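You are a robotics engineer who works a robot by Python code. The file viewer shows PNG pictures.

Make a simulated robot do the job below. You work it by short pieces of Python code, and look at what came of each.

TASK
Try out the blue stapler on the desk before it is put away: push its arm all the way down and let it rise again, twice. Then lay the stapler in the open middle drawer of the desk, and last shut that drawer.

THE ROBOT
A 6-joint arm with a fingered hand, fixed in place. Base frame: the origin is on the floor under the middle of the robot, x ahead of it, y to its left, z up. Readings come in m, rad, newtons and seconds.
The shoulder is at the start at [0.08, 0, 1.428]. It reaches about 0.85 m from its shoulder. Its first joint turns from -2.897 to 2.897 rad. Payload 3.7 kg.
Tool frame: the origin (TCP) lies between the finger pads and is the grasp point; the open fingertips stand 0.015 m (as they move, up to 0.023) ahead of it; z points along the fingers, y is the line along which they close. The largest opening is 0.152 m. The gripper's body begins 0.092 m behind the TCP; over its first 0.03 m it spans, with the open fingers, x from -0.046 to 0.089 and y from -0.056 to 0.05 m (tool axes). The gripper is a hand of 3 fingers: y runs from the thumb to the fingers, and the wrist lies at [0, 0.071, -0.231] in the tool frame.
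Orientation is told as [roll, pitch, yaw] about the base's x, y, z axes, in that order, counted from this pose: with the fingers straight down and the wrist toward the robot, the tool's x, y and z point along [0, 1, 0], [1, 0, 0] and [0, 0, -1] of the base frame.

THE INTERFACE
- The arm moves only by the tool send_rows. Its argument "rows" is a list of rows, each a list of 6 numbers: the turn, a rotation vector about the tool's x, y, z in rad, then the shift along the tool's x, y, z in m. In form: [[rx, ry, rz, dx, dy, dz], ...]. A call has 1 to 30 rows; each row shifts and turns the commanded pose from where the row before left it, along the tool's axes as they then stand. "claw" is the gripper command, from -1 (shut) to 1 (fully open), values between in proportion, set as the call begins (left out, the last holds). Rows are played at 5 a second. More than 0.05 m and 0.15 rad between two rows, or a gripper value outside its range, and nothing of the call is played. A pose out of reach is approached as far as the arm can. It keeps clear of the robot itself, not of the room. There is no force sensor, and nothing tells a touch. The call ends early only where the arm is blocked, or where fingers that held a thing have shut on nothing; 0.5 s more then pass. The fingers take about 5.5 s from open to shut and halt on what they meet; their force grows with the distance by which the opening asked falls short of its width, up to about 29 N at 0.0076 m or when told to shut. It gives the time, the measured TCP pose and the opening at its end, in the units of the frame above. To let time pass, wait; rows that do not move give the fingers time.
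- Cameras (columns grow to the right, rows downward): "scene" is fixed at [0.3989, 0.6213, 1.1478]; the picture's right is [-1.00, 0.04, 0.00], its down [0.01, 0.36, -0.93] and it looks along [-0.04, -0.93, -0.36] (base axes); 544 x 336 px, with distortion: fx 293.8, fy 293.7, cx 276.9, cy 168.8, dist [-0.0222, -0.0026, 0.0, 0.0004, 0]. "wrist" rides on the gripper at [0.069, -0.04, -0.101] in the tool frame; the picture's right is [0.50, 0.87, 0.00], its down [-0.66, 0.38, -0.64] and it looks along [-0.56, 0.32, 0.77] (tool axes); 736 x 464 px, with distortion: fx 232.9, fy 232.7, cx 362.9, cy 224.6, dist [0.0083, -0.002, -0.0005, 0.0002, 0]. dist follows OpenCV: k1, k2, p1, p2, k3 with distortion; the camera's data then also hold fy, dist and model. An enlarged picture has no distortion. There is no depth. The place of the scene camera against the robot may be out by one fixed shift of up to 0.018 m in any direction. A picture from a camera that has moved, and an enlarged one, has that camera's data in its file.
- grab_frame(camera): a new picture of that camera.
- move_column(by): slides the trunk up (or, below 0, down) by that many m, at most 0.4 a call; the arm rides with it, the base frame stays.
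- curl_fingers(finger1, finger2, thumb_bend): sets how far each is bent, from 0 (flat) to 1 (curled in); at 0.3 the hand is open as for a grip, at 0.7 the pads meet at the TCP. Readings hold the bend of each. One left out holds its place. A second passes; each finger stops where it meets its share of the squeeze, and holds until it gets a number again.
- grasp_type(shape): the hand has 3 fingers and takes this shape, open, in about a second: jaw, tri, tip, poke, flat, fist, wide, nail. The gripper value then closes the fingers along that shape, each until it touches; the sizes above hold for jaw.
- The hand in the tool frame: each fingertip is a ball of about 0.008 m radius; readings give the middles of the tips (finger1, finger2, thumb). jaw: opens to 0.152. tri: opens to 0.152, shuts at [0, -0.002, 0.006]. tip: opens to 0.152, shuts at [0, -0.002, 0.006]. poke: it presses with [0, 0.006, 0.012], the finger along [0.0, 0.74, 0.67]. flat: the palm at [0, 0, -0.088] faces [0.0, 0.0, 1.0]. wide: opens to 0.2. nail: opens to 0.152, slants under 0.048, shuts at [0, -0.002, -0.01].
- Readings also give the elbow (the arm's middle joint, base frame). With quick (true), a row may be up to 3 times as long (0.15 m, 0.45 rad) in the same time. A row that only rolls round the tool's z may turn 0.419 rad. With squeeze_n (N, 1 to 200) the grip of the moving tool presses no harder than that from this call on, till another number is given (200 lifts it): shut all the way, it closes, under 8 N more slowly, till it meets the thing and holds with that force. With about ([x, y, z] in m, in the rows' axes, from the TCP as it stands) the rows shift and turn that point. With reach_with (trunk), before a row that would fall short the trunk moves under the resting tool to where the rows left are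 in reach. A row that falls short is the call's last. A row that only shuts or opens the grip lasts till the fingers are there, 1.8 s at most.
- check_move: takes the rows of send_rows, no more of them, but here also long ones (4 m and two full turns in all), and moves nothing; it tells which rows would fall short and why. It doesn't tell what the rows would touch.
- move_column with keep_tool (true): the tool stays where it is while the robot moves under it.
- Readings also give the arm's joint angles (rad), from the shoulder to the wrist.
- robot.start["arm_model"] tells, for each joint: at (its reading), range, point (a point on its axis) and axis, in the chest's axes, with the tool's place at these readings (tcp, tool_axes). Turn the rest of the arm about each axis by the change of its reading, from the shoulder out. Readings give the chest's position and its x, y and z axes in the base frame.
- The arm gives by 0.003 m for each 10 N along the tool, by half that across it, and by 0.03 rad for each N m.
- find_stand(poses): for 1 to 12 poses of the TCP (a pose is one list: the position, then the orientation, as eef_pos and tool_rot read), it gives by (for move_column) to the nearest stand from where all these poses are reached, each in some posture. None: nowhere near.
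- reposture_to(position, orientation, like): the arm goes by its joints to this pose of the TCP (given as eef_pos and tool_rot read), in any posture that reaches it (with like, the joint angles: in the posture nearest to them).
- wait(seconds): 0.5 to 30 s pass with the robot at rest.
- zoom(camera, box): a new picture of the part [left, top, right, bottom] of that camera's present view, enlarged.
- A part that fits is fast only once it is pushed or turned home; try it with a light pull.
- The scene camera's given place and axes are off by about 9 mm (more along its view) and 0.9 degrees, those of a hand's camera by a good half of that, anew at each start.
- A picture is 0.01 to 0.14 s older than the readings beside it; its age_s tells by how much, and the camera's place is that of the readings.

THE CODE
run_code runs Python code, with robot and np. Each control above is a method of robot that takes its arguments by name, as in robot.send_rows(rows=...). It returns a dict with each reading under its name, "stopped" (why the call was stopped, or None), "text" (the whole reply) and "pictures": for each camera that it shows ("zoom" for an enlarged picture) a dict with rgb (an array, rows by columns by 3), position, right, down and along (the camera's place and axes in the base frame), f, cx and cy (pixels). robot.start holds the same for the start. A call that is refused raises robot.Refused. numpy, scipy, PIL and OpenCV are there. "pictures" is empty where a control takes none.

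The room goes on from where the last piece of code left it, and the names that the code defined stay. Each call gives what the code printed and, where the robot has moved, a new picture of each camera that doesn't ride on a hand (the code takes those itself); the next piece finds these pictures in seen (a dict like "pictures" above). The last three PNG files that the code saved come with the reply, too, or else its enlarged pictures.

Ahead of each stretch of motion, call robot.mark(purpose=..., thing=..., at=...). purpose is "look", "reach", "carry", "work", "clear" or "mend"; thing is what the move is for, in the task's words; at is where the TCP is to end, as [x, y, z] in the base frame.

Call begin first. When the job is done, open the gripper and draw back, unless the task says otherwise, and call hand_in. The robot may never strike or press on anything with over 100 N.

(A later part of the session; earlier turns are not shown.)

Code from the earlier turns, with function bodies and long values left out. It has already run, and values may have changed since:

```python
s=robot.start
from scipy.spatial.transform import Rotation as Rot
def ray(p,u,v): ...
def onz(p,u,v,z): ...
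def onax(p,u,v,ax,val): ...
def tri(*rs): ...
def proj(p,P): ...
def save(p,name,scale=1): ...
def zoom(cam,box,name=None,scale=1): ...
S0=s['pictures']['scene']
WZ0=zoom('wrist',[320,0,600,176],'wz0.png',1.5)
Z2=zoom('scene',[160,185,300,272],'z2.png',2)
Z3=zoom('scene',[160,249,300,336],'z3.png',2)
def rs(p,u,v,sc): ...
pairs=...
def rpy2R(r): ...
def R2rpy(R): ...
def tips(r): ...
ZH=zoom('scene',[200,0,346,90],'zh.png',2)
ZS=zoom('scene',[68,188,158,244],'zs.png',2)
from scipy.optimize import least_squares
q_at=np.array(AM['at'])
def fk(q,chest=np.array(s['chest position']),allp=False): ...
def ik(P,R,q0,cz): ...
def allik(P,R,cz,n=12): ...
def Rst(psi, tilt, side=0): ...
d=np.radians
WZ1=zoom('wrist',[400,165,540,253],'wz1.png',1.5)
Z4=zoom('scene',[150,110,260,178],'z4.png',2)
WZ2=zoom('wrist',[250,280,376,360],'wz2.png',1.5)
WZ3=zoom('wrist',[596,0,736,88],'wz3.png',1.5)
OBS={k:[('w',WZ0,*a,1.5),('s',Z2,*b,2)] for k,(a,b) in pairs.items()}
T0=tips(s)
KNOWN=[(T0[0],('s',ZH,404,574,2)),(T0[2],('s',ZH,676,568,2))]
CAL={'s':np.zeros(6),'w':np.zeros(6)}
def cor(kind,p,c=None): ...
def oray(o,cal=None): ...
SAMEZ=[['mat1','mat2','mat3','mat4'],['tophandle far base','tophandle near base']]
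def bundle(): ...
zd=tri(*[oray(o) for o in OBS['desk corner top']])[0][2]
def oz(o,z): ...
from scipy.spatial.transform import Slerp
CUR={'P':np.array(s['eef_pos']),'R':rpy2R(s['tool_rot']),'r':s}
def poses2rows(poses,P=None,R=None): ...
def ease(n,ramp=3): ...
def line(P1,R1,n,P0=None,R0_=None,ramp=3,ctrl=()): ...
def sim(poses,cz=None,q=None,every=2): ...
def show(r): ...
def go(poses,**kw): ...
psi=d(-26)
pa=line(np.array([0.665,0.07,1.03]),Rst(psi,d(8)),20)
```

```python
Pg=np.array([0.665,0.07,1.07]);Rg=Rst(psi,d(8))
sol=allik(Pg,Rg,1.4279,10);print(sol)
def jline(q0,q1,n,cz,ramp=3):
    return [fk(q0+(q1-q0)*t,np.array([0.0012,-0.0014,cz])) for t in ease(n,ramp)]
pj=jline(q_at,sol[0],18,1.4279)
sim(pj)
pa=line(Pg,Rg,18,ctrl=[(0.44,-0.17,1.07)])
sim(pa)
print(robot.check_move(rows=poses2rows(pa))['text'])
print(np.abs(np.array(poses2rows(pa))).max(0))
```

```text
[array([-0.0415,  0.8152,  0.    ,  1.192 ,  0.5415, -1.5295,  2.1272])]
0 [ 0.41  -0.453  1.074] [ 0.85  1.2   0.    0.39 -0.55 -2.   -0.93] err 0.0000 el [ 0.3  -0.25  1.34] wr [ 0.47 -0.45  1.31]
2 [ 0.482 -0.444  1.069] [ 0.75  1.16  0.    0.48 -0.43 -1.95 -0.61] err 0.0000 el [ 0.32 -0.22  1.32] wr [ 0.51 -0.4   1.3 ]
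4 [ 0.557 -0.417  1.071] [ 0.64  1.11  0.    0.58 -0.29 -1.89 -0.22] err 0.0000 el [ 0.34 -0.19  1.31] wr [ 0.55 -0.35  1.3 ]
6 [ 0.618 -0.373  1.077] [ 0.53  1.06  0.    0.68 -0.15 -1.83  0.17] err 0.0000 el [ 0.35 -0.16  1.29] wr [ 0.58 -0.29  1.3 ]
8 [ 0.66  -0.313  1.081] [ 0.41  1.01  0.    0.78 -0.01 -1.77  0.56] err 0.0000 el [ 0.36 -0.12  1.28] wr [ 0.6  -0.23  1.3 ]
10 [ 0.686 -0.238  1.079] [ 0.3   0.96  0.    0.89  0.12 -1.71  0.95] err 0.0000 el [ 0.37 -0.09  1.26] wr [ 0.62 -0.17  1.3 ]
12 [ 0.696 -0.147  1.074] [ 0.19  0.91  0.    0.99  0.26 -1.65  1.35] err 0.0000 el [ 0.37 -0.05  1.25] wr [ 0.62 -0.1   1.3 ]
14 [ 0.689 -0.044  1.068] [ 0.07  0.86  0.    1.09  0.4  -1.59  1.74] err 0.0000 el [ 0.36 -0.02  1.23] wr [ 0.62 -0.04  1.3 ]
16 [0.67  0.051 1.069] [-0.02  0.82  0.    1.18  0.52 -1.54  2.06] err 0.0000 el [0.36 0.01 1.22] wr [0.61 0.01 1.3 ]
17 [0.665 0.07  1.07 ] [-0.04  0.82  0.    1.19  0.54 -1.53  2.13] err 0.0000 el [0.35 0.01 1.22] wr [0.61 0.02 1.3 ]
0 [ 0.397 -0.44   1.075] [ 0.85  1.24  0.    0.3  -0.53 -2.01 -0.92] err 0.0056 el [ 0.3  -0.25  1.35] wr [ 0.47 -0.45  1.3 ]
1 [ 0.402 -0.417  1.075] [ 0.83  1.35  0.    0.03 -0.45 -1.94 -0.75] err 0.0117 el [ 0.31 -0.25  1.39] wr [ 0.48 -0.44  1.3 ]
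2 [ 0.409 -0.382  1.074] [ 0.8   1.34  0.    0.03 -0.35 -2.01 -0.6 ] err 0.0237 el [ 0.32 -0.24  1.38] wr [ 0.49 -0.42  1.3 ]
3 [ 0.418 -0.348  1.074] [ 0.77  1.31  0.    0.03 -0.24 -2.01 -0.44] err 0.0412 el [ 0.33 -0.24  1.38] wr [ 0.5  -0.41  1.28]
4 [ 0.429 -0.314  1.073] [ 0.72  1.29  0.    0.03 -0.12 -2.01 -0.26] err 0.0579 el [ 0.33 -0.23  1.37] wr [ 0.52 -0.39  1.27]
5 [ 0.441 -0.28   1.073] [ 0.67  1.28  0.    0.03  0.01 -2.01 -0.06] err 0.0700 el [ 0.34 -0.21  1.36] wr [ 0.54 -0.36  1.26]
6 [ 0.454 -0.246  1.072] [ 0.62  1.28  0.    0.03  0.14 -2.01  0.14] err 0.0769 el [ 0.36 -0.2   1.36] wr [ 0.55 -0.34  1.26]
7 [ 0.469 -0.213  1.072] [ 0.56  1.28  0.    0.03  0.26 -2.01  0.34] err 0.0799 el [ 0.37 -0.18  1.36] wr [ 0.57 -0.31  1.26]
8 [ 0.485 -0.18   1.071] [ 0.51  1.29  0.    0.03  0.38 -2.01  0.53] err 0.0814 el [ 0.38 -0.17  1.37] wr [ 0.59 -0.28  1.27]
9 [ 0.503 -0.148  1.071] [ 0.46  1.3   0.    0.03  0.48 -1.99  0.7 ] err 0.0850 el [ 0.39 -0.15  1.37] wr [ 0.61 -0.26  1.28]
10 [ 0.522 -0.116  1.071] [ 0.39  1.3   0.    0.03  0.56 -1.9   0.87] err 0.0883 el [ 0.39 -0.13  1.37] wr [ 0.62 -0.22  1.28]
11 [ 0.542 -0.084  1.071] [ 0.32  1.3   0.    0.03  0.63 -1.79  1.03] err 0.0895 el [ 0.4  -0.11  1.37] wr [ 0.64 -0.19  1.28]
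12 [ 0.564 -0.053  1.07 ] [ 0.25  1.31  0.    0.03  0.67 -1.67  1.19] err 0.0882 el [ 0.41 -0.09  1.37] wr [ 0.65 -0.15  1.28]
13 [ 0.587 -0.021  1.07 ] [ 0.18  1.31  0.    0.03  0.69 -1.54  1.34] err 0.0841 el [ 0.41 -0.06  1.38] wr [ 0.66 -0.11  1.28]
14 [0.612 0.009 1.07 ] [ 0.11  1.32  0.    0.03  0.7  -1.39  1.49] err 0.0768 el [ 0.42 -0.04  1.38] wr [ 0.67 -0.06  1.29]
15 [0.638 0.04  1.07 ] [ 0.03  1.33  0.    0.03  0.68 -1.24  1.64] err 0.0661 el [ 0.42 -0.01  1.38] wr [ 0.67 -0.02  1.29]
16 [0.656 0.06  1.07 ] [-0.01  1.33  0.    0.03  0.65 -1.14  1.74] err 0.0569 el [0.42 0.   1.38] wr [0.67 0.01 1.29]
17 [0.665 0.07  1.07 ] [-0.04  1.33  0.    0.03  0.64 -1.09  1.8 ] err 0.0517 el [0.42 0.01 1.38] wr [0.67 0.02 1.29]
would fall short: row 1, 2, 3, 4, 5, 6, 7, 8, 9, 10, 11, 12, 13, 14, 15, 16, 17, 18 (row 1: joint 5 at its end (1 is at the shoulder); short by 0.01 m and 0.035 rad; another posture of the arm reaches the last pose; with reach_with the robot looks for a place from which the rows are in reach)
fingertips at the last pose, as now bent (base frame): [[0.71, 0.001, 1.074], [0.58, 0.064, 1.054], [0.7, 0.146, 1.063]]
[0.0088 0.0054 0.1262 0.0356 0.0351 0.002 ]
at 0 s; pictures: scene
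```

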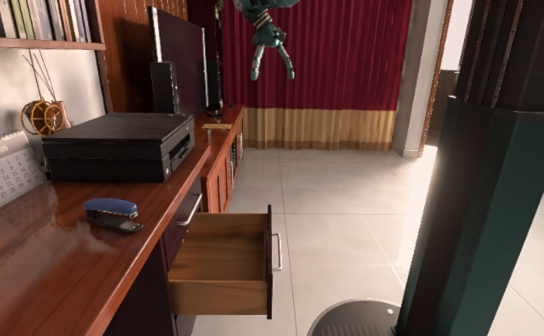

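```python
n=20
pj=jline(q_at,sol[0],n,1.4279)
P0=CUR['P'];u=(Pg-P0)/np.linalg.norm(Pg-P0)
for b in (0.0,0.3,0.6):
    pa=[]
    for p,r in pj:
        ps=P0+u*((p-P0)@u); pa.append((ps+b*(p-ps),r))
    pa[-1]=(Pg,Rg)
    print(b);sim(pa,every=4)
    rows=np.array(poses2rows(pa));print(np.linalg.norm(rows[:,:3],axis=1).max(),np.linalg.norm(rows[:,3:],axis=1).max())
    print(robot.check_move(rows=poses2rows(pa))['text'])
```

```text
0.0
0 [ 0.398 -0.447  1.075] [ 0.86  1.2   0.    0.39 -0.56 -2.01 -0.95] err 0.0089 el [ 0.3  -0.25  1.34] wr [ 0.47 -0.45  1.3 ]
1 [ 0.404 -0.435  1.075] [ 0.84  1.18  0.    0.42 -0.52 -2.01 -0.86] err 0.0258 el [ 0.3  -0.25  1.33] wr [ 0.48 -0.44  1.3 ]
2 [ 0.414 -0.415  1.075] [ 0.8   1.14  0.    0.48 -0.47 -2.01 -0.72] err 0.0497 el [ 0.31 -0.24  1.32] wr [ 0.49 -0.42  1.3 ]
3 [ 0.425 -0.394  1.075] [ 0.77  1.07  0.    0.59 -0.42 -2.01 -0.57] err 0.0713 el [ 0.31 -0.22  1.3 ] wr [ 0.5  -0.4   1.29]
4 [ 0.437 -0.37   1.075] [ 0.73  0.71  0.    1.21 -0.39 -2.01 -0.49] err 0.0861 el [ 0.27 -0.17  1.19] wr [ 0.46 -0.34  1.25]
5 [ 0.45  -0.345  1.074] [ 0.67  0.53  0.    1.5  -0.33 -2.01 -0.3 ] err 0.0873 el [ 0.24 -0.13  1.15] wr [ 0.43 -0.28  1.23]
6 [ 0.464 -0.319  1.074] [ 0.6   0.44  0.    1.64 -0.26 -2.01 -0.09] err 0.0836 el [ 0.23 -0.1   1.13] wr [ 0.43 -0.24  1.23]
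7 [ 0.478 -0.292  1.074] [ 0.53  0.39  0.    1.72 -0.19 -2.01  0.14] err 0.0773 el [ 0.22 -0.08  1.13] wr [ 0.43 -0.2   1.23]
8 [ 0.493 -0.263  1.074] [ 0.45  0.37  0.    1.77 -0.12 -2.01  0.37] err 0.0692 el [ 0.22 -0.07  1.12] wr [ 0.44 -0.17  1.23]
9 [ 0.508 -0.234  1.073] [ 0.37  0.37  0.    1.8  -0.05 -2.01  0.59] err 0.0596 el [ 0.23 -0.06  1.12] wr [ 0.45 -0.14  1.24]
10 [ 0.524 -0.204  1.073] [ 0.3   0.39  0.    1.8   0.02 -2.01  0.81] err 0.0487 el [ 0.24 -0.05  1.13] wr [ 0.46 -0.12  1.25]
11 [ 0.54  -0.172  1.073] [ 0.23  0.42  0.    1.79  0.09 -2.01  1.03] err 0.0362 el [ 0.25 -0.04  1.13] wr [ 0.47 -0.09  1.26]
12 [ 0.557 -0.14   1.072] [ 0.17  0.47  0.    1.78  0.16 -2.01  1.23] err 0.0218 el [ 0.26 -0.03  1.14] wr [ 0.49 -0.07  1.28]
13 [ 0.574 -0.106  1.072] [ 0.12  0.52  0.    1.75  0.23 -2.01  1.43] err 0.0053 el [ 0.28 -0.03  1.15] wr [ 0.5  -0.05  1.29]
16 [ 0.628 -0.001  1.071] [ 0.    0.67  0.    1.49  0.4  -1.75  1.91] err 0.0000 el [ 0.32 -0.    1.18] wr [ 0.56 -0.    1.3 ]
19 [0.665 0.07  1.07 ] [-0.04  0.82  0.    1.19  0.54 -1.53  2.13] err 0.0000 el [0.35 0.01 1.22] wr [0.61 0.02 1.3 ]
0.14905961270465667 0.040144591292095494
would fall short: row 1, 2, 3, 4, 5, 6, 7, 8, 9, 10, 11, 12, 13, 14, 15, 16, 17, 18, 19, 20 (row 1: joint 5 at its end (1 is at the shoulder); short by 0.005 m and 0.052 rad; another posture of the arm reaches the last pose; with reach_with the robot looks for a place from which the rows are in reach)
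fingertips at the last pose, as now bent (base frame): [[0.71, 0.001, 1.074], [0.58, 0.064, 1.054], [0.7, 0.146, 1.064]]
0.3
0 [ 0.401 -0.449  1.075] [ 0.85  1.2   0.    0.39 -0.55 -2.01 -0.95] err 0.0062 el [ 0.3  -0.25  1.34] wr [ 0.47 -0.45  1.31]
1 [ 0.413 -0.44   1.074] [ 0.83  1.17  0.    0.43 -0.52 -2.01 -0.85] err 0.0177 el [ 0.3  -0.24  1.33] wr [ 0.48 -0.44  1.3 ]
2 [ 0.432 -0.424  1.073] [ 0.79  1.13  0.    0.51 -0.47 -2.01 -0.71] err 0.0340 el [ 0.31 -0.23  1.31] wr [ 0.49 -0.42  1.3 ]
3 [ 0.45  -0.406  1.073] [ 0.75  1.07  0.    0.63 -0.41 -2.01 -0.55] err 0.0482 el [ 0.31 -0.22  1.29] wr [ 0.51 -0.4   1.29]
4 [ 0.469 -0.386  1.073] [ 0.7   0.95  0.    0.82 -0.36 -2.01 -0.4 ] err 0.0590 el [ 0.31 -0.19  1.26] wr [ 0.51 -0.36  1.28]
5 [ 0.487 -0.364  1.074] [ 0.65  0.78  0.    1.12 -0.31 -2.01 -0.24] err 0.0634 el [ 0.29 -0.16  1.21] wr [ 0.5  -0.32  1.26]
6 [ 0.504 -0.34   1.074] [ 0.59  0.67  0.    1.31 -0.24 -2.01 -0.04] err 0.0616 el [ 0.28 -0.13  1.18] wr [ 0.49 -0.27  1.25]
7 [ 0.522 -0.314  1.075] [ 0.52  0.61  0.    1.42 -0.18 -2.01  0.17] err 0.0563 el [ 0.28 -0.11  1.17] wr [ 0.49 -0.24  1.25]
8 [ 0.538 -0.287  1.075] [ 0.45  0.58  0.    1.49 -0.11 -2.01  0.38] err 0.0488 el [ 0.28 -0.1   1.16] wr [ 0.5  -0.2   1.26]
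9 [ 0.554 -0.258  1.076] [ 0.39  0.57  0.    1.54 -0.04 -2.01  0.59] err 0.0396 el [ 0.28 -0.08  1.16] wr [ 0.5  -0.17  1.26]
10 [ 0.569 -0.227  1.075] [ 0.32  0.57  0.    1.57  0.03 -2.01  0.79] err 0.0288 el [ 0.28 -0.07  1.16] wr [ 0.51 -0.14  1.27]
11 [ 0.583 -0.195  1.075] [ 0.26  0.58  0.    1.58  0.1  -2.01  1.  ] err 0.0165 el [ 0.29 -0.06  1.16] wr [ 0.52 -0.12  1.28]
12 [ 0.597 -0.16   1.074] [ 0.21  0.61  0.    1.59  0.18 -2.01  1.19] err 0.0026 el [ 0.3  -0.05  1.17] wr [ 0.53 -0.1   1.29]
16 [ 0.646 -0.01   1.07 ] [ 0.02  0.72  0.    1.39  0.41 -1.71  1.87] err 0.0000 el [ 0.33 -0.01  1.2 ] wr [ 0.58 -0.01  1.3 ]
19 [0.665 0.07  1.07 ] [-0.04  0.82  0.    1.19  0.54 -1.53  2.13] err 0.0000 el [0.35 0.01 1.22] wr [0.61 0.02 1.3 ]
0.14905961270465667 0.041196170896666225
would fall short: row 1, 2, 3, 4, 5, 6, 7, 8, 9, 10, 11, 12, 13, 14, 15, 16, 17, 18, 19, 20 (row 1: joint 5 at its end (1 is at the shoulder); short by 0.005 m and 0.035 rad; another posture of the arm reaches the last pose; with reach_with the robot looks for a place from which the rows are in reach)
fingertips at the last pose, as now bent (base frame): [[0.711, 0.001, 1.074], [0.58, 0.064, 1.054], [0.7, 0.146, 1.063]]
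0.6
0 [ 0.404 -0.45   1.075] [ 0.85  1.2   0.    0.4  -0.55 -2.01 -0.95] err 0.0034 el [ 0.3  -0.25  1.34] wr [ 0.47 -0.45  1.31]
1 [ 0.422 -0.444  1.073] [ 0.82  1.17  0.    0.45 -0.52 -2.01 -0.85] err 0.0096 el [ 0.3  -0.24  1.33] wr [ 0.48 -0.43  1.3 ]
2 [ 0.449 -0.433  1.072] [ 0.78  1.12  0.    0.54 -0.46 -2.01 -0.69] err 0.0179 el [ 0.31 -0.23  1.31] wr [ 0.5  -0.41  1.3 ]
3 [ 0.475 -0.419  1.071] [ 0.73  1.07  0.    0.65 -0.41 -2.01 -0.53] err 0.0247 el [ 0.32 -0.21  1.29] wr [ 0.51 -0.39  1.3 ]
4 [ 0.5   -0.403  1.072] [ 0.68  1.    0.    0.77 -0.35 -2.01 -0.37] err 0.0292 el [ 0.32 -0.19  1.27] wr [ 0.52 -0.36  1.29]
5 [ 0.523 -0.383  1.073] [ 0.63  0.93  0.    0.91 -0.29 -2.01 -0.19] err 0.0308 el [ 0.32 -0.17  1.25] wr [ 0.53 -0.33  1.29]
6 [ 0.545 -0.361  1.075] [ 0.57  0.86  0.    1.04 -0.22 -2.01 -0.01] err 0.0291 el [ 0.32 -0.15  1.23] wr [ 0.54 -0.29  1.28]
7 [ 0.565 -0.337  1.076] [ 0.52  0.81  0.    1.15 -0.16 -2.01  0.18] err 0.0248 el [ 0.32 -0.13  1.22] wr [ 0.54 -0.26  1.28]
8 [ 0.583 -0.31   1.077] [ 0.46  0.77  0.    1.23 -0.09 -2.01  0.38] err 0.0183 el [ 0.32 -0.12  1.21] wr [ 0.54 -0.23  1.29]
9 [ 0.599 -0.281  1.078] [ 0.4   0.75  0.    1.3  -0.02 -2.01  0.57] err 0.0102 el [ 0.32 -0.1   1.2 ] wr [ 0.55 -0.2   1.29]
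12 [ 0.637 -0.181  1.076] [ 0.23  0.73  0.    1.36  0.17 -1.91  1.15] err 0.0000 el [ 0.33 -0.06  1.2 ] wr [ 0.57 -0.12  1.3 ]
16 [ 0.664 -0.019  1.069] [ 0.04  0.78  0.    1.28  0.41 -1.66  1.83] err 0.0000 el [ 0.35 -0.01  1.21] wr [ 0.59 -0.02  1.3 ]
19 [0.665 0.07  1.07 ] [-0.04  0.82  0.    1.19  0.54 -1.53  2.13] err 0.0000 el [0.35 0.01 1.22] wr [0.61 0.02 1.3 ]
0.14905961270465667 0.04430401109608258
would fall short: row 2, 3, 4, 5, 6, 7, 8, 9, 10, 11, 12, 13, 14, 15, 16, 17, 18, 19, 20 (row 2: joint 5 at its end (1 is at the shoulder); short by 0.018 m and 0.105 rad; another posture of the arm reaches the last pose; with reach_with the robot looks for a place from which the rows are in reach)
fingertips at the last pose, as now bent (base frame): [[0.711, 0.001, 1.074], [0.58, 0.064, 1.054], [0.701, 0.146, 1.064]]
at 0 s; pictures: scene
```

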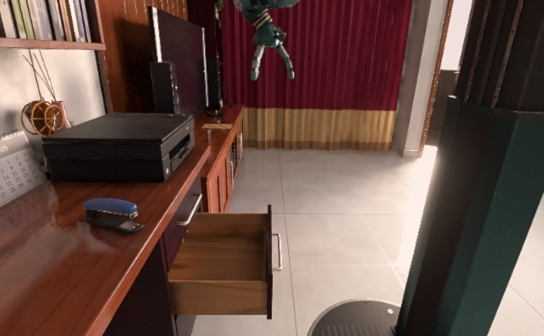

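```python
pj=jline(q_at,sol[0],22,1.4279); pj[-1]=(Pg,Rg)
rows=np.array(poses2rows(pj));print(np.linalg.norm(rows[:,:3],axis=1).max(),np.linalg.norm(rows[:,3:],axis=1).max())
c=robot.check_move(rows=rows.tolist());print(c['text'])
if 'fall short' not in c['text'] or 'no row' in c['text'].lower():
    robot.mark(purpose='reach',thing='blue stapler',at=[0.69,0.072,0.87])
    r=go(pj,claw=-1)
    W1=robot.grab_frame(camera='wrist')['pictures']['wrist'];save(W1,'w1.png',1.5)
```

```text
0.13455635584003842 0.04612475082985103
every row is in reach
fingertips at the last pose, as now bent (base frame): [[0.71, 0.001, 1.074], [0.58, 0.064, 1.053], [0.7, 0.146, 1.063]]
{'stopped': None, 'time': 5.0, 'eef_pos': [0.6627, 0.0709, 1.0689], 'tool_rot': [0.138, -0.006, -2.019], 'finger_gap': 0.016, 'bend': [0.66, 0.66, 0.65], 'fingertips': [[0.0131, 0.0077, 0.0071], [-0.0139, 0.0078, 0.0068], [0.0002, -0.0183, 0.0062]], 'joint angles': [-0.042, 0.813, 0.0, 1.192, 0.539, -1.536, 2.126], 'chest position': [0.0014, -0.0012, 1.4279]}
  meas-cmd [-0.0023  0.0009 -0.0011] [-0.0047  0.0041  0.0056]
at 5 s; pictures: scene, w1.png
```

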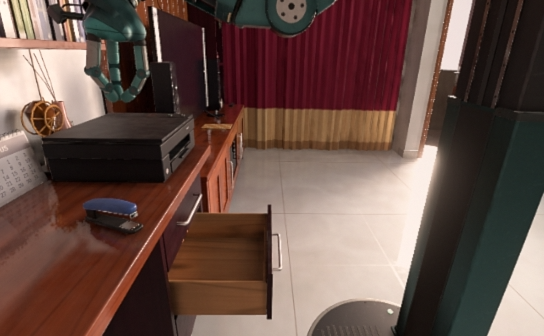

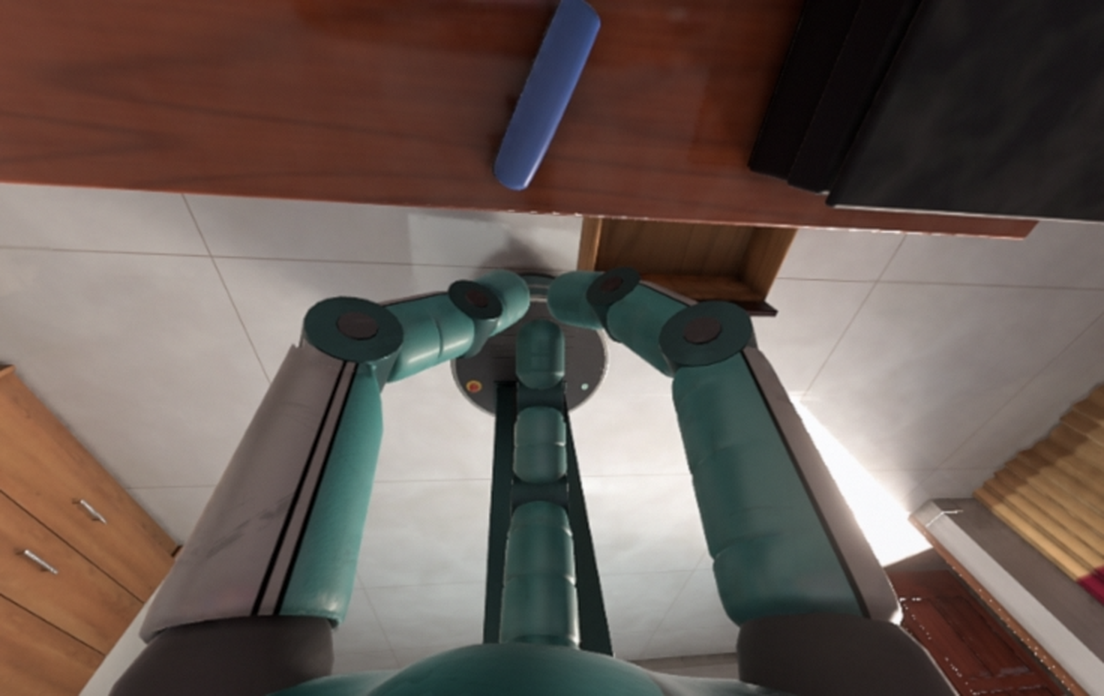

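```python
WA=zoom('wrist',[255,0,475,139],'wa.png',1.5)
WB=zoom('wrist',[375,125,535,226],'wb.png',1.5)
ZH1=zoom('scene',[50,20,196,110],'zh1.png',2)
g=robot.check_move(rows=[[0]*6]);print(g['text']);print(g.keys())
print(WA['position'],W1['position'])
```

```text
every row is in reach
fingertips at the last pose, as now bent (base frame): [[0.669, 0.062, 1.064], [0.654, 0.069, 1.062], [0.668, 0.08, 1.063]]
dict_keys(['stopped', 'text', 'every row is in reach', 'fingertips at the last pose, as now bent (base frame)', 'pictures'])
[0.73   0.084  1.1785] [0.7299 0.084  1.1785]
at 5 s; pictures: scene, wa.png, wb.png, zh1.png
```

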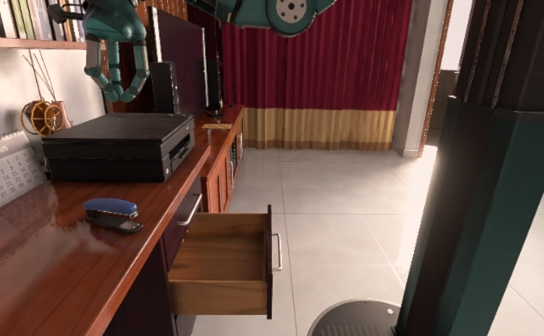

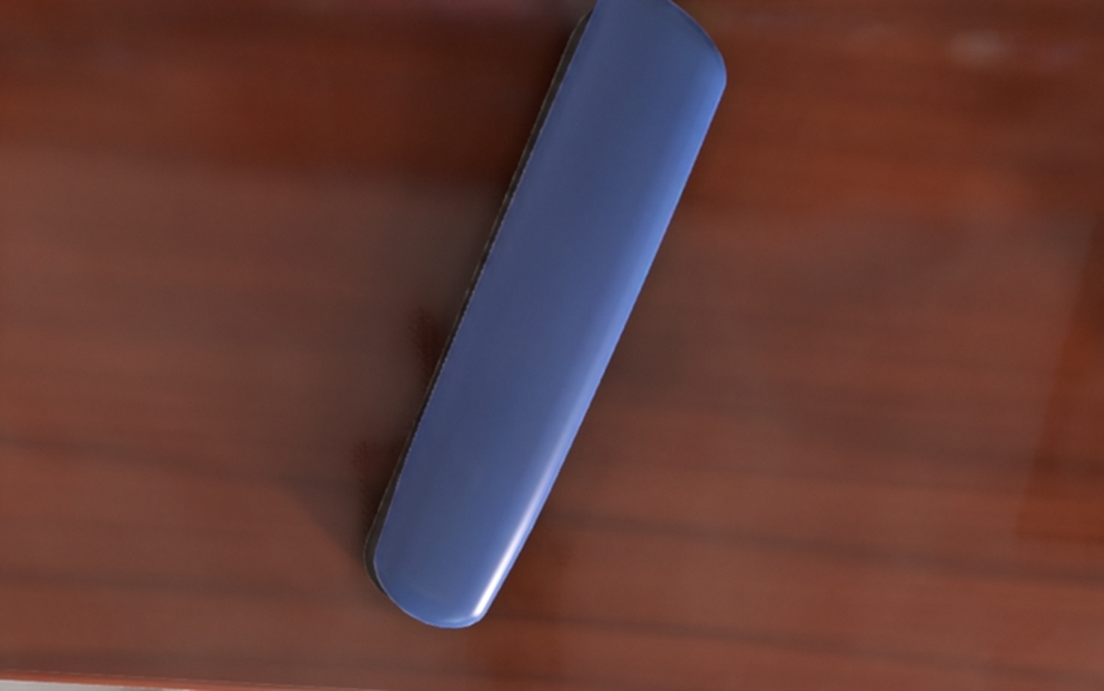

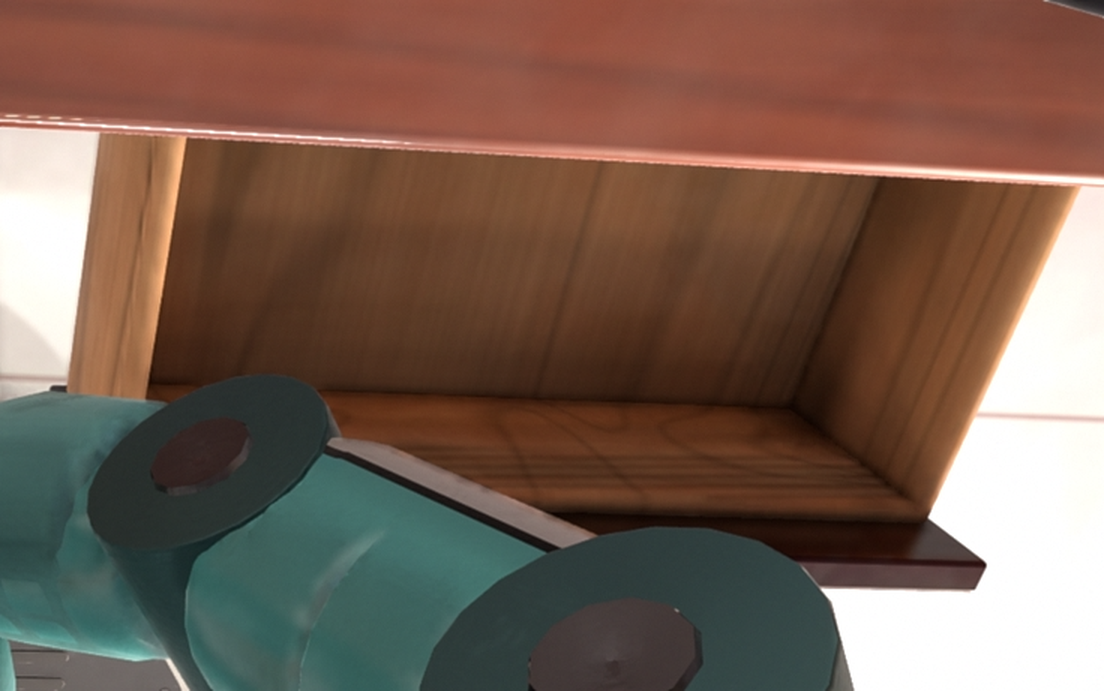

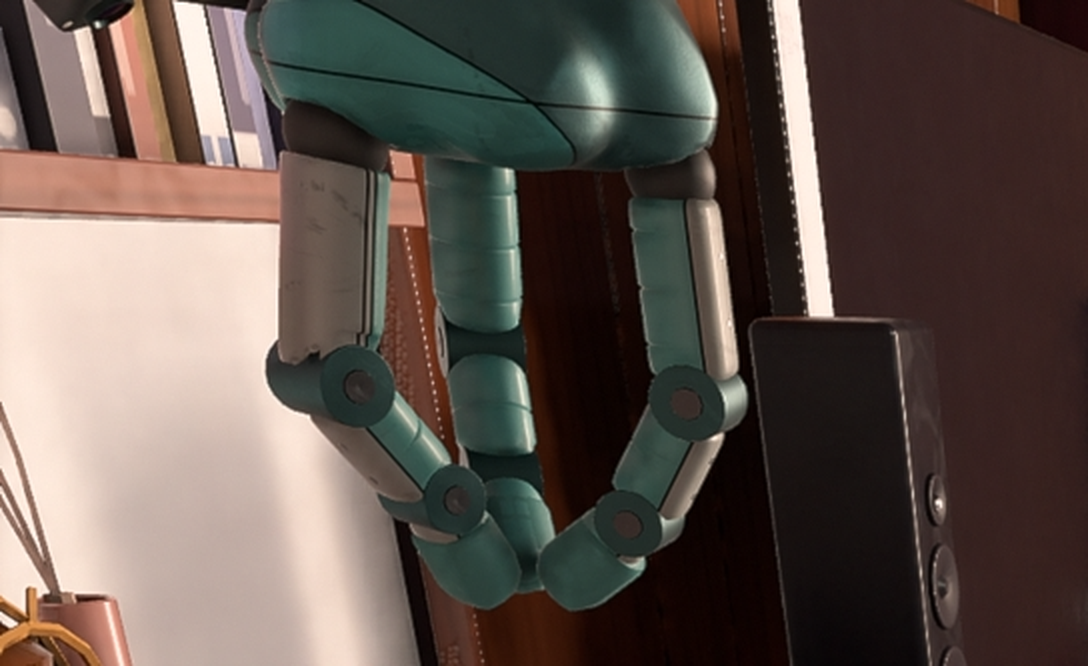

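```python
OBS['front top far outer'].append(('w',WB,975,589,1.5))
OBS['front top far inner'].append(('w',WB,986,564,1.5))
OBS['side far top at front'].append(('w',WB,929,517,1.5))
OBS['desk corner top'].append(('w',W1,1024,236,1.5))
OBS['front bot near inner']=[('w',WB,50,386,1.5),('s',Z3,822,533,2)]
KNOWN+= [(np.array([0.668,0.080,1.063]),('s',ZH1,484,571,2)),(np.array([0.654,0.069,1.062]),('s',ZH1,577,571,2))]
bundle()
zd=tri(*[oray(o) for o in OBS['desk corner top']])[0][2]
print('base from scene')
for q in [(215,385),(450,462),(735,547),(905,470),(940,660),(1085,435)]: print(q,oz(('s',ZS,*q,2),zd))
for q in [(625,455),(750,493),(863,427),(737,385)]: print(q,oz(('s',ZS,*q,2),zd+0.010))
print('base from wrist')
for q in [(364,550),(470,285),(580,20)]: print(q,oz(('w',WA,*q,1.5),zd+0.005))
print('cap from wrist')
for q in [(375,560),(480,277),(595,5),(420,622),(485,618),(600,385),(726,80),(690,15)]: print(q,oz(('w',WA,*q,1.5),zd+0.045))
print('edge',oz(('w',WA,0,680,1.5),zd))
```

```text
{'s': array([ 0.0022,  0.01  ,  0.0034,  0.0002,  0.0037, -0.0215]), 'w': array([0.0009, 0.0009, 0.0035, 0.005 , 0.0033, 0.007 ])} 9.25163667613235
tophandle far base (array([ 0.6773, -0.4142,  0.6286]), [0.0004, 0.0004])
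tophandle near base (array([ 0.6782, -0.1983,  0.6296]), [0.0002, 0.0002])
front top far outer (array([ 0.3697, -0.5206,  0.5279]), [0.0007, 0.0007, 0.0001])
front top far inner (array([ 0.3849, -0.5202,  0.5281]), [0.0006, 0.0012, 0.001])
mid handle far base (array([ 0.3673, -0.4107,  0.4483]), [0.0001, 0.0001])
side far top at front (array([ 0.3895, -0.5123,  0.4892]), [0.0008, 0.001, 0.0002])
dot1 (array([ 0.6785, -0.2372,  0.5373]), [0.0, 0.0])
dot2 (array([ 0.6778, -0.2968,  0.538 ]), [0.0001, 0.0001])
desk corner top (array([ 0.6314, -0.5672,  0.7813]), [0.0004, 0.0011, 0.0011])
desk corner bot (array([ 0.6302, -0.5674,  0.7496]), [0.0005, 0.0005])
sticker (array([ 0.6874, -0.1928,  0.8133]), [0.0004, 0.0004])
mat1 (array([ 0.6601, -1.5127,  0.6278]), [0.0003, 0.0003])
mat2 (array([ 0.6593, -1.6673,  0.6268]), [0.0007, 0.0007])
mat3 (array([ 0.8722, -1.6688,  0.6271]), [0.0, 0.0])
mat4 (array([ 0.8731, -1.5162,  0.6275]), [0.0003, 0.0003])
h1 (array([ 0.6494, -1.9187,  0.4641]), [0.0005, 0.0005])
h2 (array([ 0.6489, -2.0199,  0.4624]), [0.0, 0.0])
h3 (array([ 0.6511, -1.9203,  0.2546]), [0.0001, 0.0001])
front bot near inner (array([ 0.3898, -0.0763,  0.3513]), [0.0003, 0.0003])
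base from scene
(215, 385) [0.8051 0.0349 0.7813]
(450, 462) [0.7472 0.0619 0.7813]
(735, 547) [0.6834 0.0897 0.7813]
(905, 470) [0.6632 0.0646 0.7813]
(940, 660) [0.6345 0.1234 0.7813]
(1085, 435) [0.6344 0.0526 0.7813]
(625, 455) [0.7075 0.0753 0.7913]
(750, 493) [0.68   0.0877 0.7913]
(863, 427) [0.6689 0.0659 0.7913]
(737, 385) [0.698  0.0512 0.7913]
base from wrist
(364, 550) [0.6775 0.1018 0.7863]
(470, 285) [0.7444 0.0722 0.7863]
(580, 20) [0.7999 0.0468 0.7863]
cap from wrist
(375, 560) [0.6803 0.0969 0.8263]
(480, 277) [0.7444 0.0709 0.8263]
(595, 5) [0.7951 0.0473 0.8263]
(420, 622) [0.6653 0.0847 0.8263]
(485, 618) [0.6672 0.0667 0.8263]
(600, 385) [0.7242 0.0396 0.8263]
(726, 80) [0.785  0.0161 0.8263]
(690, 15) [0.7952 0.0259 0.8263]
edge [0.6334 0.2158 0.7813]
at 5 s; pictures: none, as the robot has not moved
```

```python
print(ik(Pg,Rg,np.array(r['joint angles']),1.25))
r=robot.move_column(by=-0.18,keep_tool=True);show(r)
r=robot.move_column(by=-0.15);show(r)
CUR['r']=r;CUR['P']=CUR['P']+[0,0,-0.15]
W2=robot.grab_frame(camera='wrist')['pictures']['wrist'];save(W2,'w2.png',1.5)
ZH2=zoom('scene',[40,140,200,240],'zh2.png',2)
```

```text
(array([-0.0414,  1.1099,  0.    ,  1.287 ,  0.5676, -1.8619,  2.3329]), np.float64(3.05824622894733e-11))
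{'stopped': None, 'time': 8.6, 'eef_pos': [0.6629, 0.0713, 1.0702], 'tool_rot': [0.138, -0.006, -2.019], 'finger_gap': 0.0, 'bend': [0.7, 0.7, 0.7], 'fingertips': [[0.007, 0.0036, 0.0068], [-0.007, 0.0039, 0.0064], [0.0002, -0.0083, 0.0058]], 'joint angles': [-0.04, 1.112, 0.0, 1.288, 0.569, -1.871, 2.332], 'chest position': [0.0011, -0.0003, 1.2491]}
{'stopped': None, 'time': 10.8, 'eef_pos': [0.6625, 0.0708, 0.92], 'tool_rot': [0.138, -0.006, -2.019], 'finger_gap': 0.0, 'bend': [0.7, 0.7, 0.7], 'fingertips': [[0.007, 0.0036, 0.0068], [-0.0069, 0.0031, 0.0064], [0.0002, -0.0083, 0.0058]], 'joint angles': [-0.04, 1.114, 0.0, 1.286, 0.567, -1.871, 2.332], 'chest position': [0.0004, 0.0006, 1.0985]}
at 11 s; pictures: scene, w2.png, zh2.png
```

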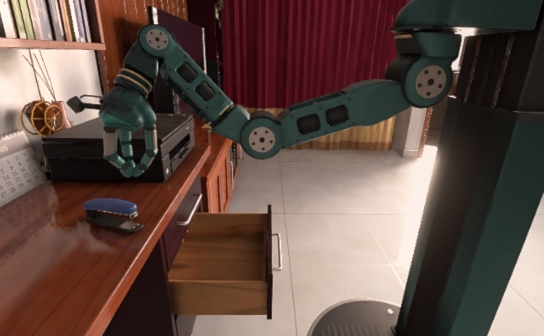

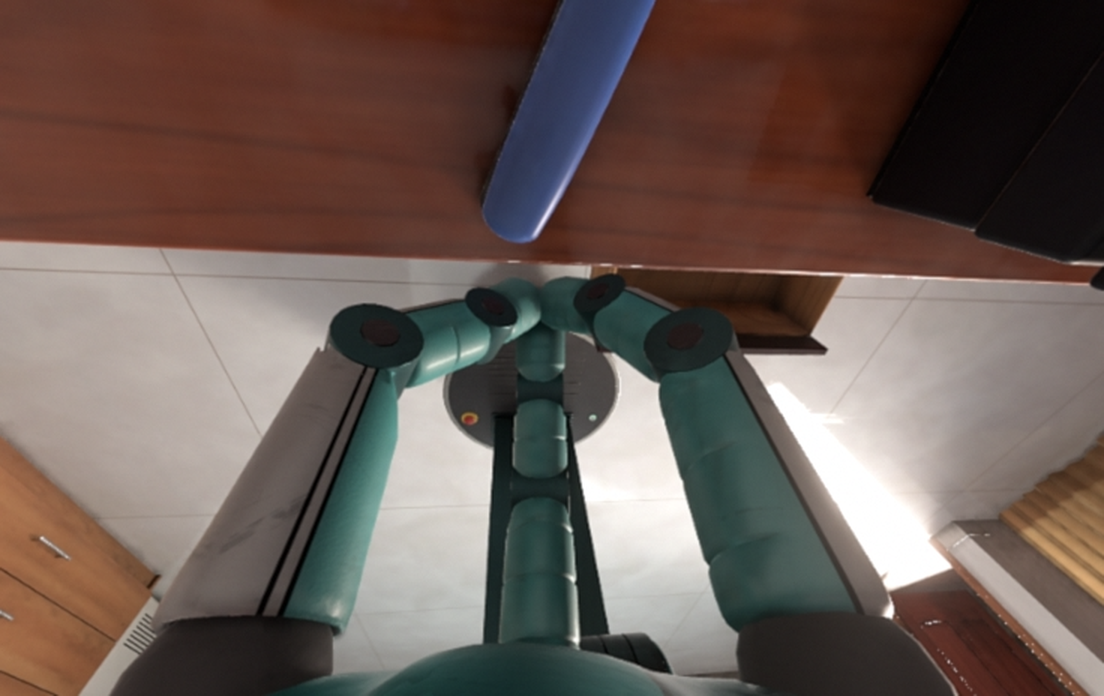

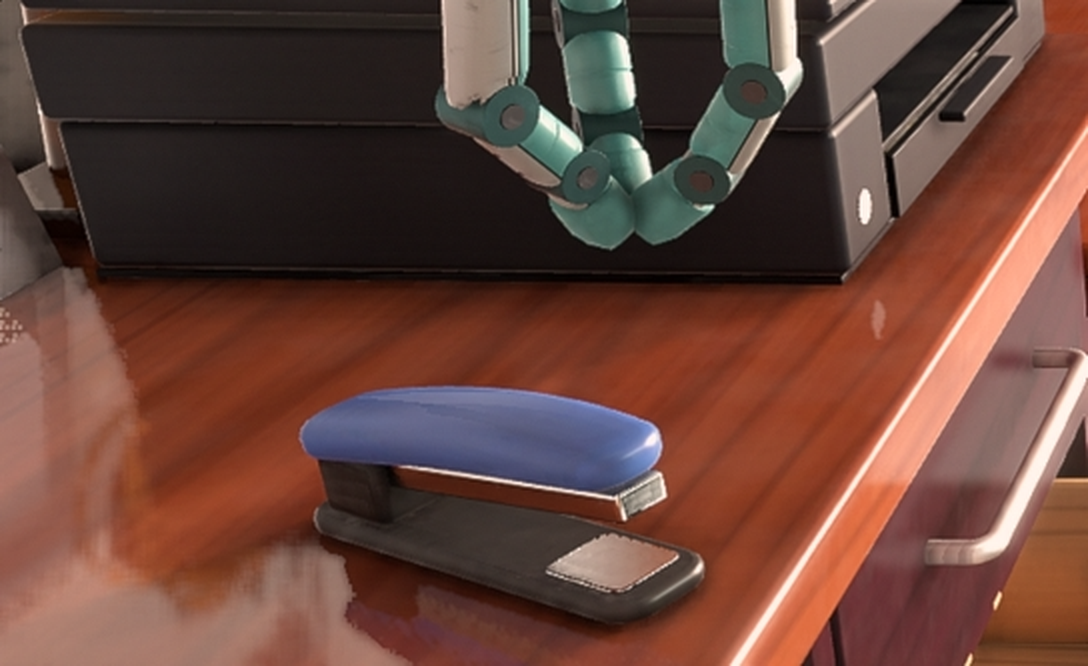

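```python
T2=tips(r);print(T2)
KNOWN+= [(T2[2],('s',ZH2,609,222,2)),(T2[1],('s',ZH2,657,218,2))]
WC=zoom('wrist',[240,0,520,176],'wc.png',1.5)
WD=zoom('wrist',[480,110,680,236],'wd.png',1.5)
for P,o in KNOWN: print((proj(cor('s',o[1]),P)+.5)*2-.5,o[2:4])
```

```text
[[0.668  0.0641 0.9142]
 [0.6558 0.0705 0.9127]
 [0.667  0.0778 0.9142]]
[404.8064 573.8367] (404, 574)
[675.3496 569.7139] (676, 568)
[493.1817 570.8576] (484, 571)
[571.2148 570.1629] (577, 571)
[609.8218 224.4602] (609, 222)
[658.6082 220.3204] (657, 218)
at 11 s; pictures: wc.png, wd.png
```

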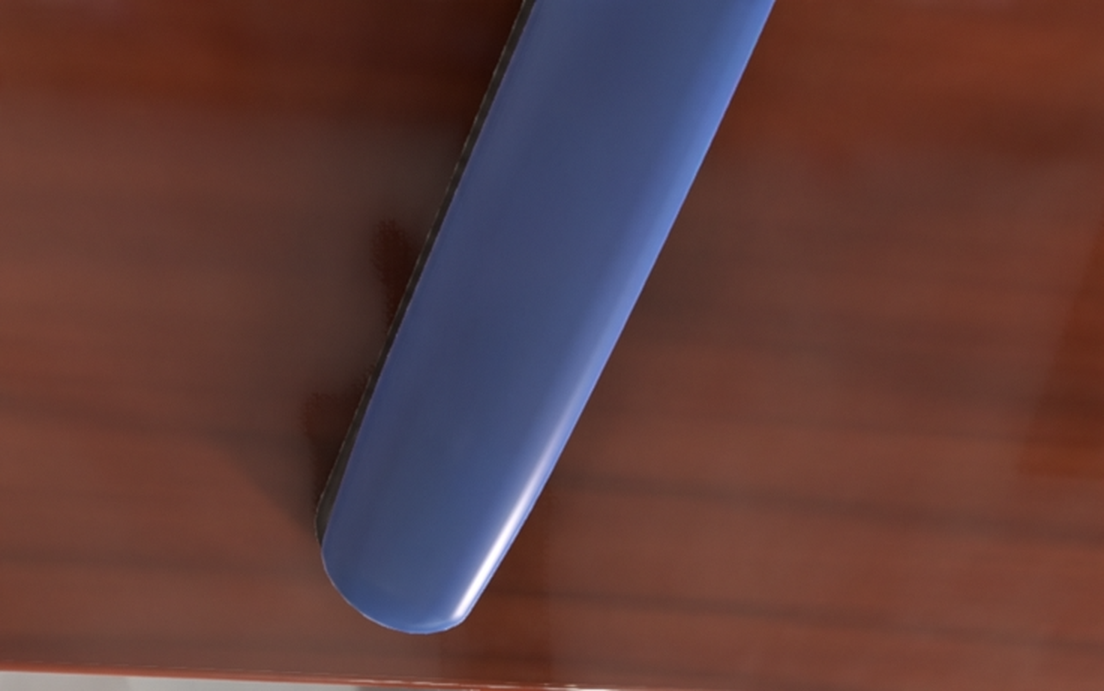

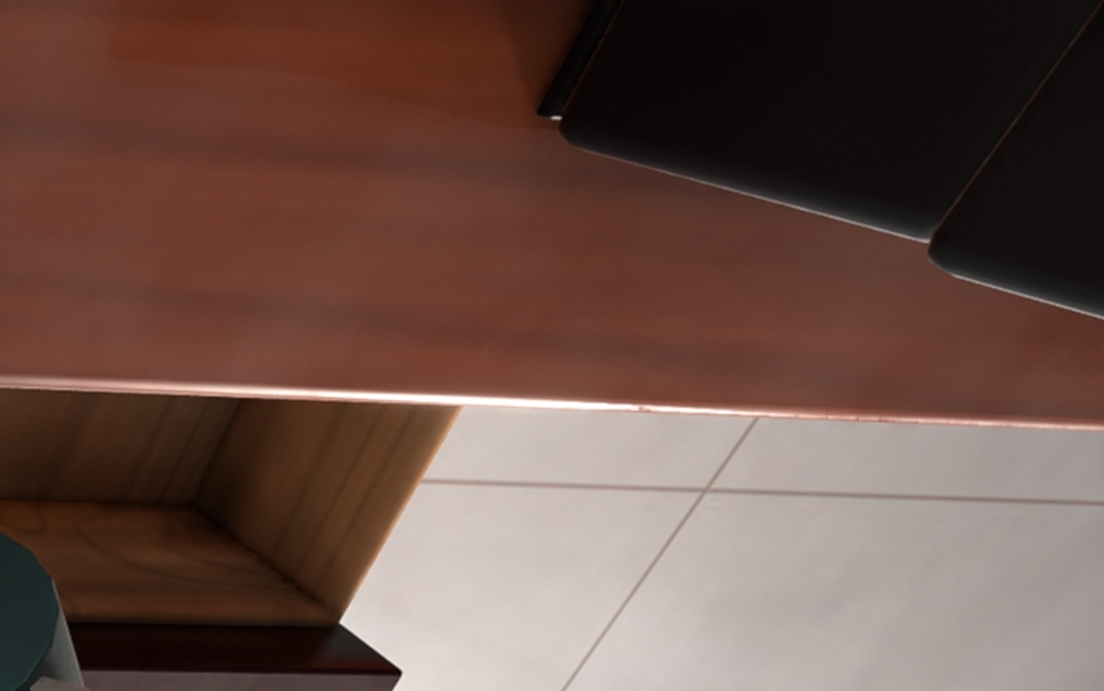

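```python
OBS['printer foot']=[('w',WD,537,112,1.5),('s',ZH2,846,283,2)]
OBS['front top far inner'].append(('w',WD,402,671,1.5))
OBS['side far top at front'].append(('w',WD,339,624,1.5))
OBS['floor far front']=[('w',WD,192,504,1.5),('w',WB,790,406,1.5),('s',Z2,806,402,2)]
OBS['tile']=[('w',WD,708,490,1.5),('s',Z2,962,217,2)]
bundle()
zd=tri(*[oray(o) for o in OBS['printer foot']])[0][2]
print('base from scene')
for q in [(215,385),(450,462),(735,547),(905,470)]: print(q,oz(('s',ZS,*q,2),zd))
print('base from wrist')
for q in [(364,550),(470,285),(580,20)]: print(q,oz(('w',WA,*q,1.5),zd+0.005))
for q in [(315,520),(415,265),(523,0)]: print(q,oz(('w',WC,*q,1.5),zd+0.005))
print('cap from wrist')
for q in [(375,560),(480,277),(595,5),(420,622),(485,618),(600,385),(726,80),(690,15)]: print(q,oz(('w',WA,*q,1.5),zd+0.045))
for q in [(322,550),(425,265),(534,0),(385,628),(465,618),(600,378),(775,0)]: print(q,oz(('w',WC,*q,1.5),zd+0.045))
```

```text
{'s': array([ 0.0061,  0.0096,  0.0002, -0.0008,  0.0005, -0.0238]), 'w': array([0.0009, 0.0025, 0.0036, 0.0063, 0.004 , 0.0033])} 11.974135772637556
tophandle far base (array([ 0.6782, -0.4144,  0.6263]), [0.0004, 0.0004])
tophandle near base (array([ 0.6783, -0.1975,  0.6275]), [0.0002, 0.0002])
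front top far outer (array([ 0.3696, -0.5226,  0.5252]), [0.0009, 0.0007, 0.0004])
front top far inner (array([ 0.3847, -0.522 ,  0.525 ]), [0.0006, 0.0012, 0.0008, 0.001])
mid handle far base (array([ 0.3665, -0.4119,  0.4454]), [0.0001, 0.0001])
side far top at front (array([ 0.3893, -0.5139,  0.4863]), [0.0008, 0.0009, 0.001, 0.001])
dot1 (array([ 0.6786, -0.2366,  0.5347]), [0.0, 0.0])
dot2 (array([ 0.6782, -0.2965,  0.5353]), [0.0001, 0.0001])
desk corner top (array([ 0.6327, -0.5681,  0.78  ]), [0.0003, 0.0009, 0.0008])
desk corner bot (array([ 0.6317, -0.5685,  0.7479]), [0.0006, 0.0006])
sticker (array([ 0.6877, -0.1921,  0.8122]), [0.0005, 0.0005])
mat1 (array([ 0.6656, -1.5219,  0.6234]), [0.0004, 0.0004])
mat2 (array([ 0.6657, -1.6787,  0.622 ]), [0.0006, 0.0006])
mat3 (array([ 0.8796, -1.6778,  0.6225]), [0.0001, 0.0001])
mat4 (array([ 0.8798, -1.5234,  0.6233]), [0.0002, 0.0002])
h1 (array([ 0.6565, -1.9337,  0.4573]), [0.0004, 0.0004])
h2 (array([ 0.6565, -2.0367,  0.4552]), [0.0001, 0.0001])
h3 (array([ 0.6577, -1.9344,  0.2464]), [0.0002, 0.0002])
front bot near inner (array([ 0.3878, -0.0771,  0.3468]), [0.0003, 0.0003])
printer foot (array([ 0.6905, -0.1653,  0.7853]), [0.0005, 0.0005])
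floor far front (array([ 0.3997, -0.5018,  0.3668]), [0.0004, 0.0007, 0.0006])
tile (array([ 0.249 , -1.3625, -0.0021]), [0.0007, 0.0007])
base from scene
(215, 385) [0.799  0.0458 0.7853]
(450, 462) [0.7417 0.0722 0.7853]
(735, 547) [0.6784 0.0992 0.7853]
(905, 470) [0.6585 0.0744 0.7853]
base from wrist
(364, 550) [0.6767 0.102  0.7903]
(470, 285) [0.7432 0.0729 0.7903]
(580, 20) [0.7983 0.0479 0.7903]
(315, 520) [0.6752 0.1015 0.7903]
(415, 265) [0.7282 0.0789 0.7903]
(523, 0) [0.7715 0.0596 0.7903]
cap from wrist
(375, 560) [0.6796 0.0971 0.8303]
(480, 277) [0.7432 0.0716 0.8303]
(595, 5) [0.7935 0.0484 0.8303]
(420, 622) [0.6647 0.0849 0.8303]
(485, 618) [0.6667 0.0671 0.8303]
(600, 385) [0.7232 0.0405 0.8303]
(726, 80) [0.7835 0.0174 0.8303]
(690, 15) [0.7936 0.0272 0.8303]
(322, 550) [0.6778 0.0969 0.8303]
(425, 265) [0.7277 0.0776 0.8303]
(534, 0) [0.7637 0.0617 0.8303]
(385, 628) [0.6622 0.084  0.8303]
(465, 618) [0.6652 0.0669 0.8303]
(600, 378) [0.7122 0.0438 0.8303]
(775, 0) [0.767  0.0229 0.8303]
at 11 s; pictures: none, as the robot has not moved
```

```python
psi=d(-23); A=np.array([np.cos(psi),np.sin(psi),0]); N=np.array([-np.sin(psi),np.cos(psi),0]); UP=np.array([0,0,1.])
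C0=np.array([0.720,0.0607,0.785])
def loc(P): q=np.array(P)-C0; return np.array([q@A,q@N,q[2]])
def wl(a,n,h): return C0+a*A+n*N+h*UP
def onside(o,n):
    oo,dd=oray(o); t=(n-(oo-C0)@N)/(dd@N); return loc(oo+dd*t)
for nm,q,n in [('mag nose bot near',(761,365),.011),('mag nose top near',(750,318),.011),('mag nose bot far',(840,320),-.011),('mag nose top far',(830,275),-.011),('mag rear bot',(360,303),.011),
 ('cap rear',(184,210),.012),('cap nose',(831,230),-.008),('cap bot near 1',(700,308),.014),('cap bot 2',(500,280),.017),('cap bot3',(300,258),.017),
 ('top',(780,175),-.008),('top',(700,150),-.008),('top',(600,131),-.008),('top',(500,123),-.008),('top',(400,124),-.008),('top',(300,135),-.008),
 ('block',(335,368),.014),('block',(235,335),.014),
 ('anvil',(625,455),.013),('anvil',(750,493),.013),('anvil',(863,427),-.013),('anvil',(737,385),-.013),('base nose',(907,450),-.016),('base rear',(208,355),.016)]:
    print(nm,onside(('s',ZS,*q,2),n))
```

```text
mag nose bot near [-0.0577  0.011   0.0338]
mag nose top near [-0.0571  0.011   0.0431]
mag nose bot far [-0.0526 -0.011   0.0299]
mag nose top far [-0.0521 -0.011   0.0391]
mag rear bot [0.0418 0.011  0.0233]
cap rear [0.0832 0.012  0.0343]
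cap nose [-0.0577 -0.008   0.051 ]
cap bot near 1 [-0.0492  0.014   0.0449]
cap bot 2 [-0.005   0.017   0.0419]
cap bot3 [0.0463 0.017  0.0349]
top [-0.0476 -0.008   0.0599]
top [-0.0291 -0.008   0.061 ]
top [-0.0049 -0.008   0.0598]
top [ 0.0207 -0.008   0.0562]
top [ 0.0476 -0.008   0.0504]
top [ 0.076  -0.008   0.0422]
block [0.0483 0.014  0.0095]
block [0.0742 0.014  0.0105]
anvil [-0.0223  0.013   0.0078]
anvil [-0.0517  0.013   0.0073]
anvil [-0.0515 -0.013   0.006 ]
anvil [-0.0213 -0.013   0.0076]
base nose [-0.058 -0.016  0.001]
base rear [0.0802 0.016  0.0059]
at 11 s; pictures: none, as the robot has not moved
```

```python
CUR['P']=np.array(r['eef_pos']);CUR['R']=rpy2R(r['tool_rot'])
Rp=Rst(psi,d(8))
HG=np.array([0.066,0.024]); CT=np.array([-0.032,0.062])
def ppose(th,extra=0):
    v=CT-HG; c,sn=np.cos(th),np.sin(th)
    q=HG+np.array([c*v[0]-sn*v[1],sn*v[0]+c*v[1]])
    return (wl(q[0],0,q[1]-extra)-Rp[:,2]*0.0145,Rp)
for th in (-0.1,0,0.1,0.2): print(th,ppose(th)[0],loc(ppose(th)[0]))
Pc=ppose(0,-0.004)[0]
pa=line(Pc,Rp,6,ramp=2,ctrl=[Pc+[0,0,0.03]])
pa+=[ppose(t) for t in (0,0.04,0.08,0.12,0.16,0.2)]+[ppose(0.2,0.003)]
robot.mark(purpose='work',thing='blue stapler arm',at=pa[-1][0].tolist())
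r=go(pa)
ZP=zoom('scene',[68,183,166,244],'zp.png',2)
W3=robot.grab_frame(camera='wrist')['pictures']['wrist'];save(W3,'w3.png',1.5)
```

```text
-0.1 [0.6926 0.0723 0.871 ] [-0.0297  0.      0.086 ]
0 [0.6887 0.074  0.8614] [-0.034   0.      0.0764]
0.1 [0.6856 0.0753 0.8514] [-0.0373  0.      0.0664]
0.2 [0.6835 0.0762 0.8411] [-0.0396  0.      0.0561]
{'stopped': None, 'time': 13.8, 'eef_pos': [0.6833, 0.0755, 0.8398], 'tool_rot': [0.148, 0.001, -1.977], 'finger_gap': 0.001, 'bend': [0.7, 0.7, 0.7], 'fingertips': [[0.0065, 0.0036, 0.0059], [-0.0069, 0.0031, 0.0064], [0.0002, -0.0083, 0.0058]], 'joint angles': [-0.044, 1.019, 0.0, 1.148, 0.565, -1.681, 2.173], 'chest position': [-0.0, 0.0005, 1.0985]}
  meas-cmd [-0.0002 -0.0007  0.0017] [-0.0024 -0.0081 -0.0048]
at 14 s; pictures: scene, zp.png, w3.png
```

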